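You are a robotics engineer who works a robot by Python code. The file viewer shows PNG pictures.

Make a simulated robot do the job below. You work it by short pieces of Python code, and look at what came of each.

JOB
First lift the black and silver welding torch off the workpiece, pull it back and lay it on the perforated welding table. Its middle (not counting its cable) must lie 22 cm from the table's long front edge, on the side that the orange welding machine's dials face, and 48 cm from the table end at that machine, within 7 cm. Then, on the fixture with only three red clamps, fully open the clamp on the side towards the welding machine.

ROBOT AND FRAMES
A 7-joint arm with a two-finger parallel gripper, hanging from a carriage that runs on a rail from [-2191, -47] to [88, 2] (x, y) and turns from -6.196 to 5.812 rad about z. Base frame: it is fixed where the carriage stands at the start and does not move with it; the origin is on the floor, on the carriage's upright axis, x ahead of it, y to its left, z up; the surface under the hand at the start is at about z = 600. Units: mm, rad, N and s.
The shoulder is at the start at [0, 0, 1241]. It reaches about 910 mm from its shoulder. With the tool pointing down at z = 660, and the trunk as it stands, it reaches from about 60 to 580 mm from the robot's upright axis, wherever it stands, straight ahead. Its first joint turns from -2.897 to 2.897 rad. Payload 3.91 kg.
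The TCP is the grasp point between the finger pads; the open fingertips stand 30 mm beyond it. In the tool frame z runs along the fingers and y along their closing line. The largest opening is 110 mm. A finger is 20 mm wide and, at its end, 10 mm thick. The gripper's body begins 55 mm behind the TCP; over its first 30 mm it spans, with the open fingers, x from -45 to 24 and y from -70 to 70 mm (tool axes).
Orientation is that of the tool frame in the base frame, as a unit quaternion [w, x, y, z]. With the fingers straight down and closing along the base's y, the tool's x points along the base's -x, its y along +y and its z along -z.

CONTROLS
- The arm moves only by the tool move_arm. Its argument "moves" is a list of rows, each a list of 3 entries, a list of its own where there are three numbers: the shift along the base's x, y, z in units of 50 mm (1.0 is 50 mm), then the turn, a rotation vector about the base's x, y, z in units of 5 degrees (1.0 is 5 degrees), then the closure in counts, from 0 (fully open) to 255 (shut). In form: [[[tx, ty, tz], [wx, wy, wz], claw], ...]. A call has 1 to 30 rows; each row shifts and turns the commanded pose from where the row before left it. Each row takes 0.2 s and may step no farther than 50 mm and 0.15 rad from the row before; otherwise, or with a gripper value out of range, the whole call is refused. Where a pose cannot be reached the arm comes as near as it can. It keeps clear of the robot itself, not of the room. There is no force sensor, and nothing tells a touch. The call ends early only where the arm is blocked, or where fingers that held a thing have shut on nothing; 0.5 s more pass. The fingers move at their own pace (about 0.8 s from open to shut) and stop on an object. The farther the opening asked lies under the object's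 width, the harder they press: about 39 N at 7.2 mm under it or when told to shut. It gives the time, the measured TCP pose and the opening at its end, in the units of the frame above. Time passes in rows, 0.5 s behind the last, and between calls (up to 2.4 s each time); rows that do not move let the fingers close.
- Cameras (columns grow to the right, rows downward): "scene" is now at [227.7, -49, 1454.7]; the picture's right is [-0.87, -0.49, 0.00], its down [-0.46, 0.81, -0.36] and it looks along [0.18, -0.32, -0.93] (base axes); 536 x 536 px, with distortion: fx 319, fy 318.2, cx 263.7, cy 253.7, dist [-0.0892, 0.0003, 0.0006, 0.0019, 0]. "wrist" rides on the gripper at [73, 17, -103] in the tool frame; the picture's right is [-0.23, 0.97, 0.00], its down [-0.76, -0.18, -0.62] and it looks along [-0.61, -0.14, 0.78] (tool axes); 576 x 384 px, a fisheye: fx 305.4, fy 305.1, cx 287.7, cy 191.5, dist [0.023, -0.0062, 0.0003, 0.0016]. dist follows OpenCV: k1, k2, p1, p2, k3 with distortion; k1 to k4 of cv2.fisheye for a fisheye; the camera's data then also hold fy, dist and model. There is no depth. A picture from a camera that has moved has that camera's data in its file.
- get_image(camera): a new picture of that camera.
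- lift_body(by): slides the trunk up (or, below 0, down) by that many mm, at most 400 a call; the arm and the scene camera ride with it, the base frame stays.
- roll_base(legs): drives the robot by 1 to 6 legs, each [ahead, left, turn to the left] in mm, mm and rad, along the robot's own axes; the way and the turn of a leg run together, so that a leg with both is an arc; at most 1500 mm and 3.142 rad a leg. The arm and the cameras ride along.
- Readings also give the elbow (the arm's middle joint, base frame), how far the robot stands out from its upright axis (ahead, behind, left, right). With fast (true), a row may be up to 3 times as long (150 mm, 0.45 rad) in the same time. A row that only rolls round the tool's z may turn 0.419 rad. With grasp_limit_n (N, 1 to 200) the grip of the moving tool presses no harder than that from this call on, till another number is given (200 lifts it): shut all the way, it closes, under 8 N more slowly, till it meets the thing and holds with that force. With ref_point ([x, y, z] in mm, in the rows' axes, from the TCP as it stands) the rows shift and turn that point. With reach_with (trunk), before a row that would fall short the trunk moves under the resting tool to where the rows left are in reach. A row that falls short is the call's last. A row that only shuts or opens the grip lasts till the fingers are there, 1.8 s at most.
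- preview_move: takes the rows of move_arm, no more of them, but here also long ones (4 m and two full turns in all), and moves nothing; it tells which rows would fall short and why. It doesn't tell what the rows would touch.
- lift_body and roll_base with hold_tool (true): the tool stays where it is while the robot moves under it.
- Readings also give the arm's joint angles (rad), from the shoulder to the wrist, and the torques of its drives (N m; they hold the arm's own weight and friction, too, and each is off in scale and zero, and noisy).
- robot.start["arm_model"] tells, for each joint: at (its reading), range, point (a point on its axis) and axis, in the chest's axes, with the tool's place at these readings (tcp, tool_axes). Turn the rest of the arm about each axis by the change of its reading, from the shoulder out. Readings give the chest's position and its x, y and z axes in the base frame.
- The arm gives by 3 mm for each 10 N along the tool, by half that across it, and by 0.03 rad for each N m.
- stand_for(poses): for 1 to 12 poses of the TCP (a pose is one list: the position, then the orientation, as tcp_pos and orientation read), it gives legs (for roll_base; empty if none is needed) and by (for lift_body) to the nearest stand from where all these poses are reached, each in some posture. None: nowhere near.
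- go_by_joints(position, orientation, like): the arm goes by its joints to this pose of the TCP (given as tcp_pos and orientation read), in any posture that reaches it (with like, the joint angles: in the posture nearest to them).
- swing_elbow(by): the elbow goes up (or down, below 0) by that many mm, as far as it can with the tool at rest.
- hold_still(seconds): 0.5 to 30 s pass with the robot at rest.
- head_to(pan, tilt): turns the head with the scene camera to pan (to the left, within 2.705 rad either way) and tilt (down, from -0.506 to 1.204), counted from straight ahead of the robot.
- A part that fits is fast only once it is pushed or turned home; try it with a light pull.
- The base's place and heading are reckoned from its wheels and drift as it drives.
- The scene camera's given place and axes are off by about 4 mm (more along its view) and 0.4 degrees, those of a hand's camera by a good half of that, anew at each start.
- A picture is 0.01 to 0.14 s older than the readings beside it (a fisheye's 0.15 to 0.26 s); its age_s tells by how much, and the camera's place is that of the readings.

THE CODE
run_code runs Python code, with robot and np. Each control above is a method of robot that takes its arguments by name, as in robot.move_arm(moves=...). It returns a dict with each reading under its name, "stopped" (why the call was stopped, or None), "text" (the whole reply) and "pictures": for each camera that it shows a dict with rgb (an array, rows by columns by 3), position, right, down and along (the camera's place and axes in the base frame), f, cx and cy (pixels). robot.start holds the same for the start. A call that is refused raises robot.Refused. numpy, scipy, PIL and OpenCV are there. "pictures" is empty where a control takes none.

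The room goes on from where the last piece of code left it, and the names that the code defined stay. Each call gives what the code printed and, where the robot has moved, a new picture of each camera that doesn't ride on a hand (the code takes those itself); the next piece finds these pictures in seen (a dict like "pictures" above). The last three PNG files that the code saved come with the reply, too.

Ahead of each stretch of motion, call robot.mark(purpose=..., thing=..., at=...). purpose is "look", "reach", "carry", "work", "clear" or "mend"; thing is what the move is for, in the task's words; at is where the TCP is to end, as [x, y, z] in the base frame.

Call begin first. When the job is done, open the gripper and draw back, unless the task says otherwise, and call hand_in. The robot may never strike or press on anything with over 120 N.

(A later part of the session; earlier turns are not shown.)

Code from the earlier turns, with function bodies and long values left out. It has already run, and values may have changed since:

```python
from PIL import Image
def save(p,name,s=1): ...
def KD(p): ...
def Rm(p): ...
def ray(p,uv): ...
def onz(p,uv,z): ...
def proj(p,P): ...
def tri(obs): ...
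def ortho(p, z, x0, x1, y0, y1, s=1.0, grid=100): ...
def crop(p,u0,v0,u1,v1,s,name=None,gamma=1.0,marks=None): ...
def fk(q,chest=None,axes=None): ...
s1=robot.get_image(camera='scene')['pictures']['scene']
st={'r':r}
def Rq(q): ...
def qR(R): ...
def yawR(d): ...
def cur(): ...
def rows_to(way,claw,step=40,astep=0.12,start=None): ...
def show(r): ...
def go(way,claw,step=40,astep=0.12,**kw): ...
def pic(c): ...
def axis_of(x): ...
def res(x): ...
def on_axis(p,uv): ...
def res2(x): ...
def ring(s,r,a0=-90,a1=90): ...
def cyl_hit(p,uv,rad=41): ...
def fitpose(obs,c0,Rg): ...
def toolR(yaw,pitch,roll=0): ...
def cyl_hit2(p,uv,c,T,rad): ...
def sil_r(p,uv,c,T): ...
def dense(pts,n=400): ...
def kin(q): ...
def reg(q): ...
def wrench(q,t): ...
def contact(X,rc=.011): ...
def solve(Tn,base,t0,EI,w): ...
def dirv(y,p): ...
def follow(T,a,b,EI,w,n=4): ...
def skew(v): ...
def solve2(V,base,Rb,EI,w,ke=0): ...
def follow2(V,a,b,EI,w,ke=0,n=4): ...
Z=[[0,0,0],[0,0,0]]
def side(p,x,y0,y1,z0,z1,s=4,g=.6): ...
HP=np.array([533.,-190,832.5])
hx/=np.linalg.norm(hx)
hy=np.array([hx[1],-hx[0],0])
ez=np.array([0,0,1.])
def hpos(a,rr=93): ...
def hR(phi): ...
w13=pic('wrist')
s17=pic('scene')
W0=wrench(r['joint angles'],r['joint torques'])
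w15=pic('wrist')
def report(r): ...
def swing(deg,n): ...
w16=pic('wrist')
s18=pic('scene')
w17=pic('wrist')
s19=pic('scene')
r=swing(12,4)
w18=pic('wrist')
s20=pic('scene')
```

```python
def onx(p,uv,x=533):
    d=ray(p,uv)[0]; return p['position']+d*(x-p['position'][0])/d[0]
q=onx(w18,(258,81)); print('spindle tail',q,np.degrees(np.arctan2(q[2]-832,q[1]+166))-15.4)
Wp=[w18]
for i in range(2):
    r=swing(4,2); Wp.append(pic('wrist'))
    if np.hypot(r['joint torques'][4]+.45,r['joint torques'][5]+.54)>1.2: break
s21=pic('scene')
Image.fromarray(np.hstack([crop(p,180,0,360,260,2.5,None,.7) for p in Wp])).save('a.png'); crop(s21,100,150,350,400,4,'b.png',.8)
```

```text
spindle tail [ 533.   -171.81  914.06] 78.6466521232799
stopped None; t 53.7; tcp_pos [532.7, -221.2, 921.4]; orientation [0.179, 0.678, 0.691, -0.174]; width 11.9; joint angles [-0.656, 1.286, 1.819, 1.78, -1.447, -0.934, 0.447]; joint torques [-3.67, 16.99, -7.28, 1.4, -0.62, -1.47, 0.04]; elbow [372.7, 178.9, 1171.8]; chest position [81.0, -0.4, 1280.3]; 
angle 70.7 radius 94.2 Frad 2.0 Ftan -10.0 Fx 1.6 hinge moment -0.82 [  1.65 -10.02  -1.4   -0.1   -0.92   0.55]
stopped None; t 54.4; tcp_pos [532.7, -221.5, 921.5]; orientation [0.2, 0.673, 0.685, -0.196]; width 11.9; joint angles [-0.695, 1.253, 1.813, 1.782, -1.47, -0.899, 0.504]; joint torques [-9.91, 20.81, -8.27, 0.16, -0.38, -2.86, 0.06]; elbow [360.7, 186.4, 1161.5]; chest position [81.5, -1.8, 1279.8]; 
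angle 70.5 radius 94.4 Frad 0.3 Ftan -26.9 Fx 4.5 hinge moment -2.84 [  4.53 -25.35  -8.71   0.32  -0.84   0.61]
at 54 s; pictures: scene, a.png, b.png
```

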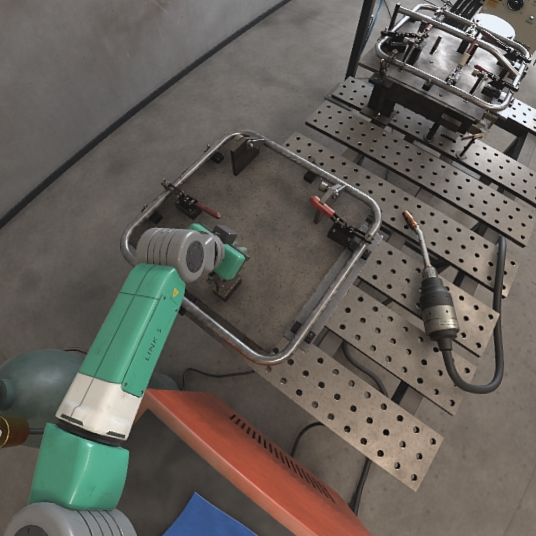

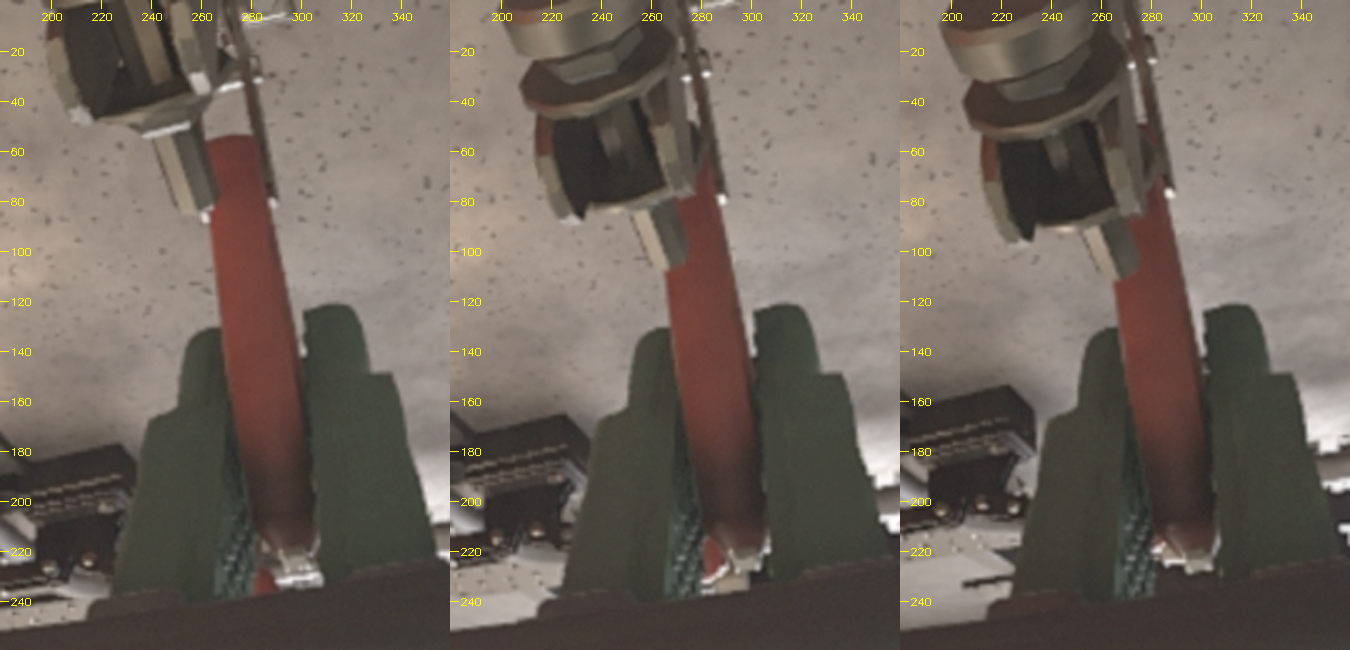

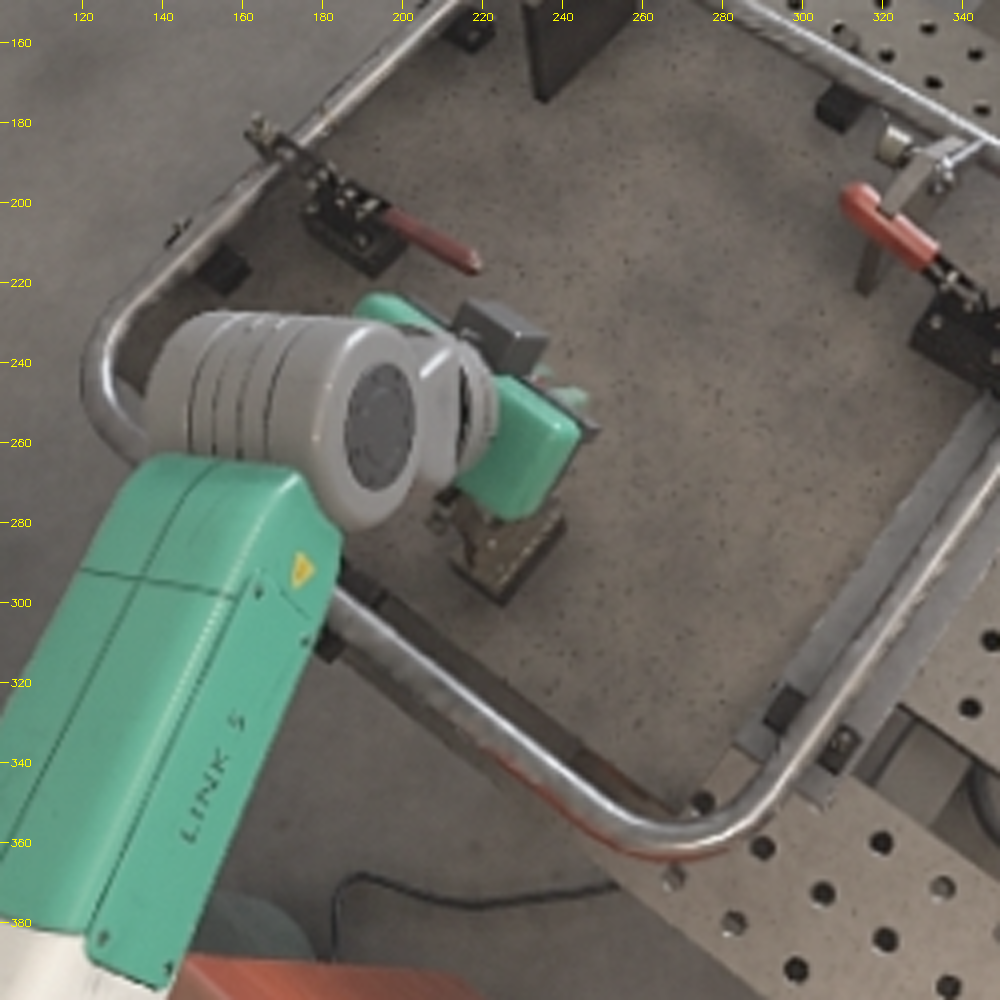

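```python
wS=Wp[-1]; qS=onx(wS,(271,108)); tS=onx(wS,(295.5,224)); print('at stop: tail',qS,'tip',tS)
robot.mark(purpose='clear',thing='red clamp on the side towards the welding machine',at=[500,-205,1040])
r=robot.move_arm(moves=[[[0,0,0],(hx*2/5).tolist(),255]]*2+[Z+[150]],ref_point=(HP-cur()[0]).tolist()); st['r']=r; show(r)
w19=pic('wrist'); p,R=cur()
r=go([(p+[0,5,55],R,150,18),([500,-205,1040],hR(-10),100,25)],150)
w20=pic('wrist'); s22=pic('scene')
MK2=np.array([qS,tS])
Image.fromarray(np.hstack([crop(p,180,0,420,260,2.5,None,.7,MK2) for p in (w19,w20)])).save('a.png'); save(s22,'b.png',2)
```

```text
at stop: tail [ 533.   -192.57  904.01] tip [ 533.   -218.52  940.78]
stopped None; t 55.7; tcp_pos [532.1, -216.2, 920.2]; orientation [0.181, 0.676, 0.693, -0.174]; width 45.1; joint angles [-0.672, 1.279, 1.819, 1.787, -1.442, -0.934, 0.45]; joint torques [0.49, 15.72, -9.46, 1.18, -0.28, 0.47, -0.06]; elbow [366.1, 180.8, 1169.8]; chest position [81.0, 1.0, 1280.7]; 
stopped None; t 57.6; tcp_pos [499.9, -205.3, 1040.7]; orientation [0.063, 0.696, 0.712, -0.06]; width 66.8; joint angles [-0.565, 1.604, 1.696, 1.958, -1.581, -1.269, 0.164]; joint torques [0.98, 16.12, -9.3, -0.93, -0.19, -0.01, 0.0]; elbow [400.5, 161.8, 1285.0]; chest position [81.0, 1.0, 1280.4];
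at 58 s; pictures: scene, a.png, b.png
```

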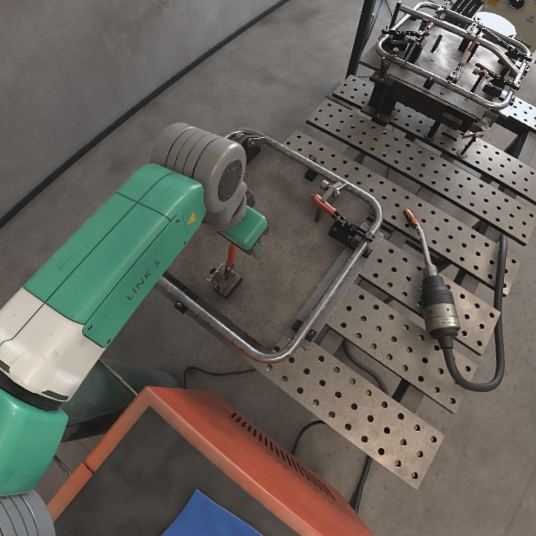

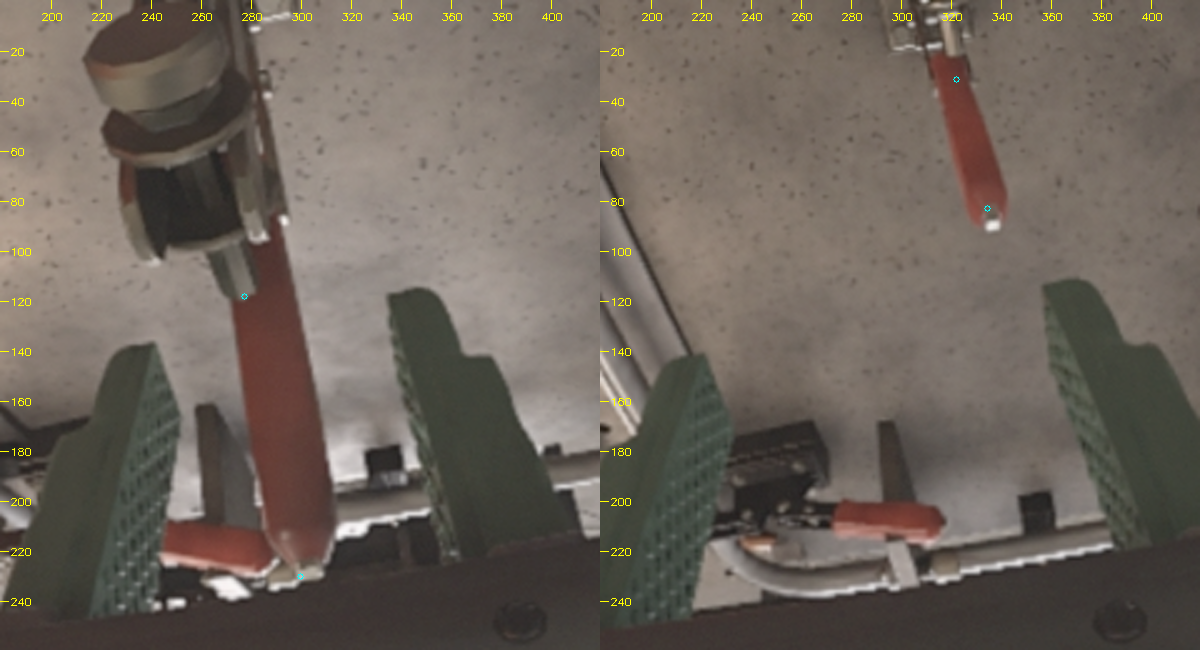

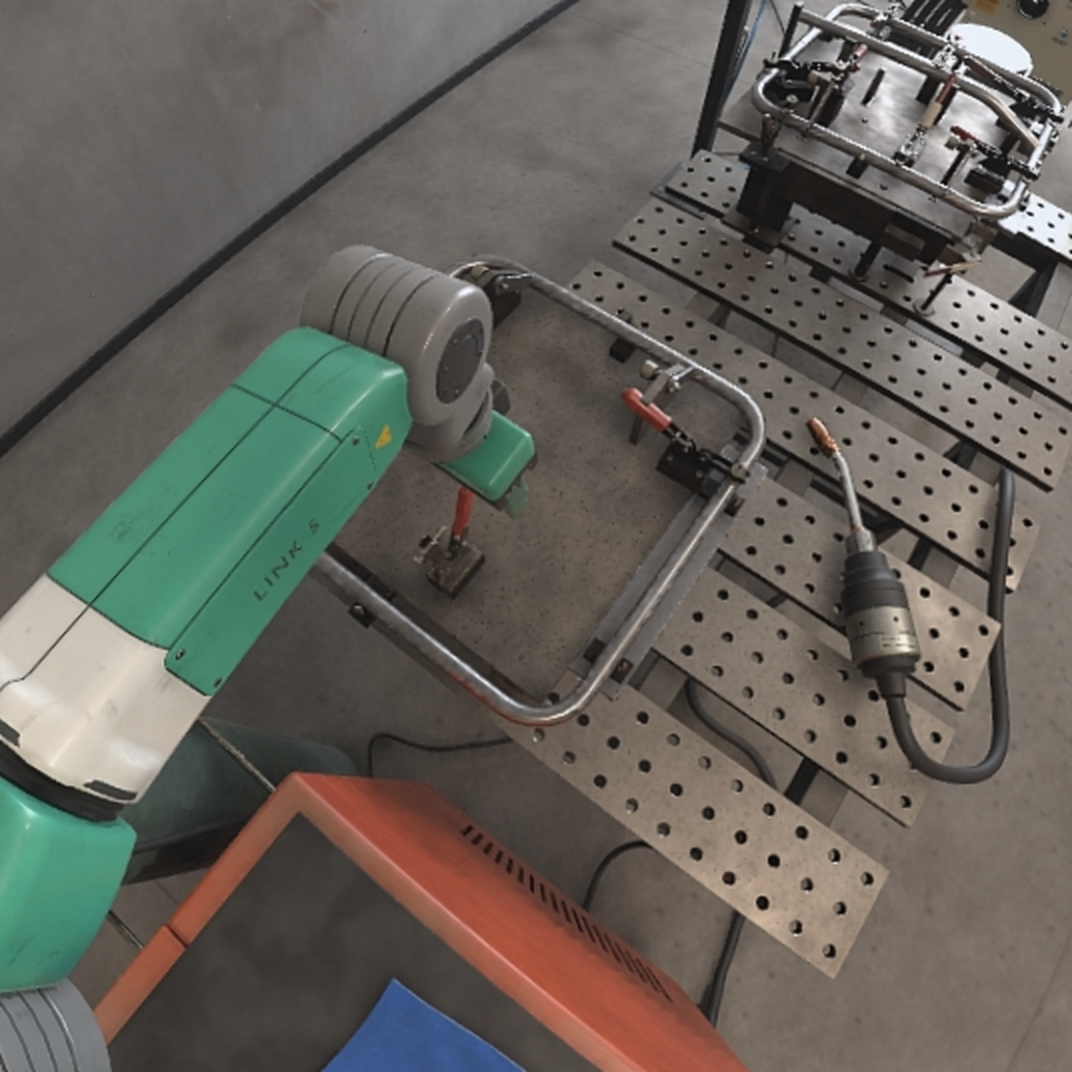

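```python
def ang_on_circle(p,uv,c,rr):
    A=np.linspace(0,130,2601); P=np.array([c+rr*(np.cos(np.radians(a))*hy+np.sin(np.radians(a))*ez) for a in A]); e=np.linalg.norm(proj(p,P)-uv,axis=1); return round(A[e.argmin()],1),round(e.min(),1)
print(tri([(w19,(299.5,230)),(w20,(336,88.5))]),tri([(w19,(277,118.5)),(w20,(320.5,21.5))]))
for n,p,uv in [('shut',w13,(300,185)),('stop',wS,(295.5,224)),('released',w19,(299.5,230)),('now',w20,(336,88.5))]: print(n,ang_on_circle(p,uv,HP,111))
BP=HP-24*hy
for n,p,uv in [('60deg',w18,(258,81)),('stop',wS,(271,108)),('released',w19,(277,118.5)),('now',w20,(320.5,21.5))]: print(n,ang_on_circle(p,uv,BP,78.5))
cor=onz(s22,(834/2,978/2),601)[0]; a=onz(s22,(1049/2,486/2),601)[0]; ey=(a-cor)[:2]/np.linalg.norm((a-cor)[:2]); ex=np.array([-ey[1],ey[0]])
rear=onz(s22,(894/2,698/2),672)[0]; tip=onz(s22,(812/2,420/2),611)[0]; mid=(rear+tip)/2
print(cor,rear,tip,'middle from front edge / end:',(mid-cor)[:2]@ex,(mid-cor)[:2]@ey)
crop(s22,190,230,270,310,9,'a.png',.7); Image.fromarray(ortho(s22,630,-250,450,-950,-50,1.1)).save('b.png')
```

```text
(array([ 532.96, -223.63,  939.48]), [[1.5, 0.1], [-0.9, -0.1]]) (array([ 533.27, -182.41,  911.5 ]), [[-2.7, -0.2], [1.3, 0.1]])
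shut (np.float64(11.0), np.float64(0.6))
stop (np.float64(77.2), np.float64(2.5))
released (np.float64(76.8), np.float64(2.8))
now (np.float64(71.8), np.float64(0.1))
60deg (np.float64(83.5), np.float64(1.2))
stop (np.float64(74.0), np.float64(2.7))
released (np.float64(73.8), np.float64(1.5))
now (np.float64(77.6), np.float64(0.4))
[-122.06  -94.22  601.  ] [   7.55 -415.7   672.  ] [ 292.7  -771.66  611.  ] middle from front edge / end: 254.25919034736162 508.824386455896
at 58 s; pictures: a.png, b.png
```

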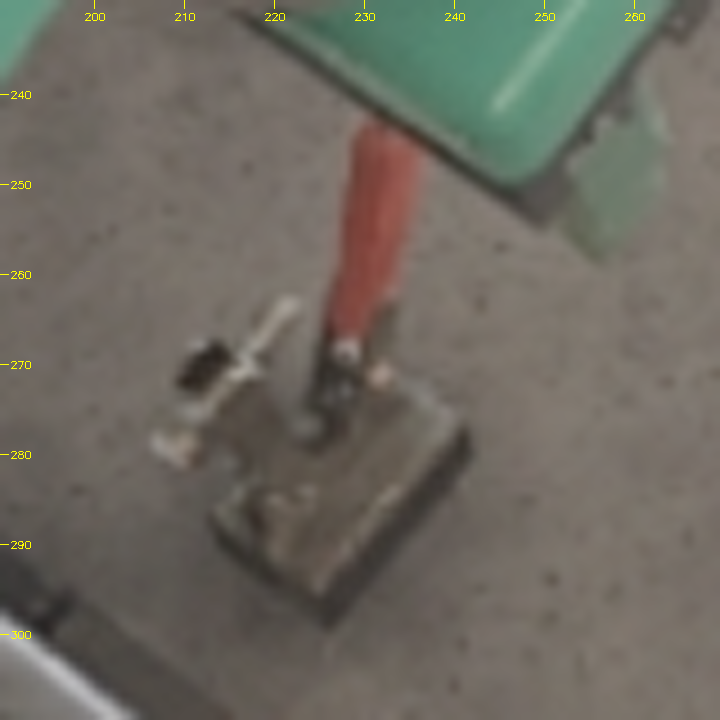

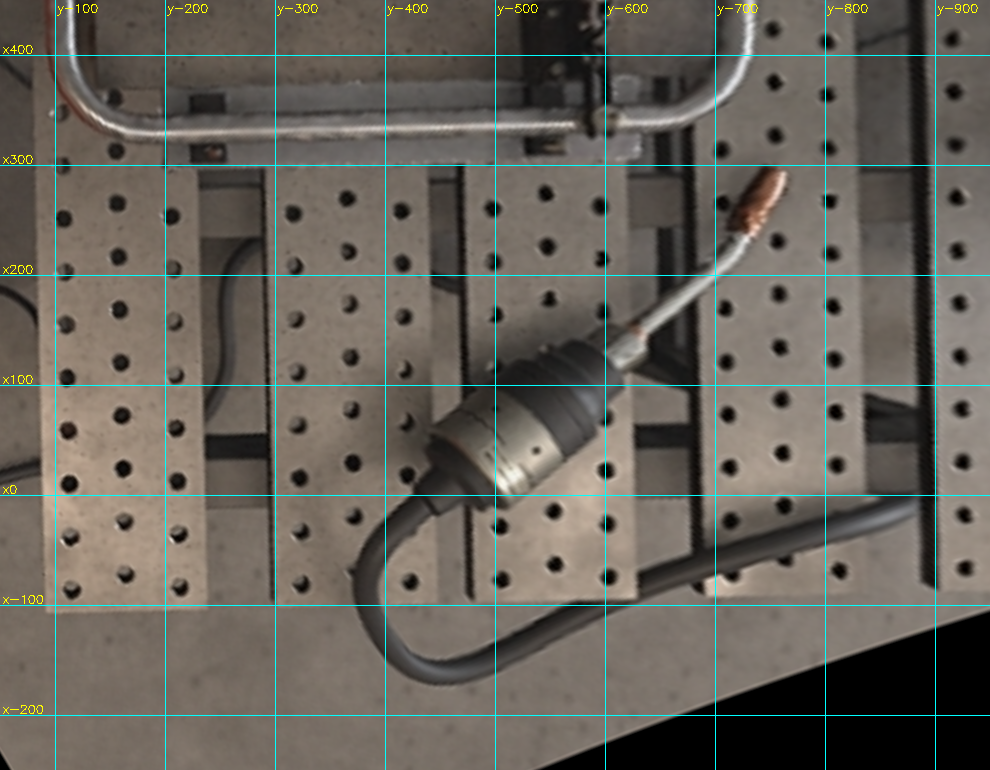

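```python
robot.mark(purpose='clear',thing='red clamp on the side towards the welding machine',at=[470,-225,1090])
r=go([([470,-225,1090],hR(-6))],0,step=22)
s23=pic('scene'); crop(s23,120,130,536,430,2.6,'a.png',.8)
```

```text
stopped None; t 58.9; tcp_pos [469.2, -224.5, 1091.4]; orientation [0.037, 0.699, 0.714, -0.036]; width 109.4; joint angles [-0.497, 1.703, 1.621, 2.009, -1.676, -1.367, 0.045]; joint torques [-0.13, 15.62, -9.27, -2.11, -0.23, -0.06, 0.06]; elbow [409.8, 138.2, 1325.6]; chest position [81.0, 1.0, 1281.1];
at 59 s; pictures: scene, a.png
```

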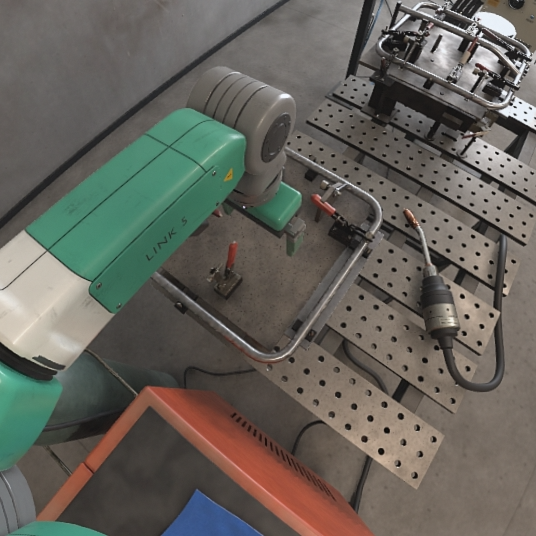

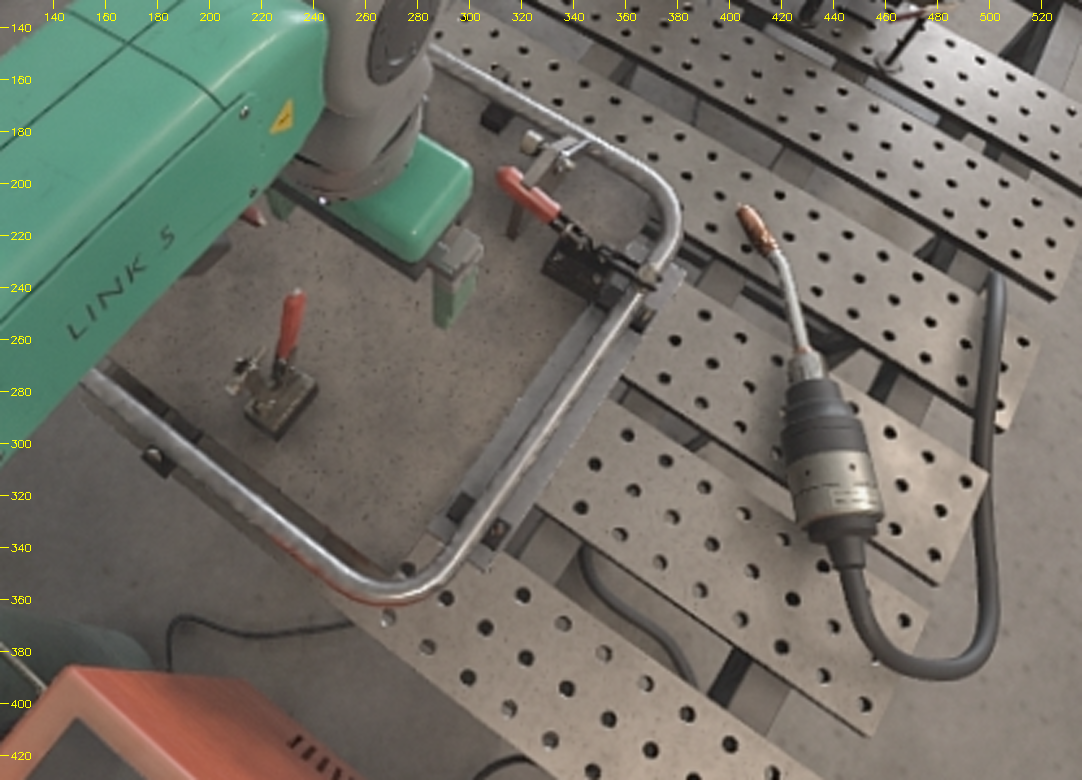

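Request:
hand_in()

```text
Handed in.
```

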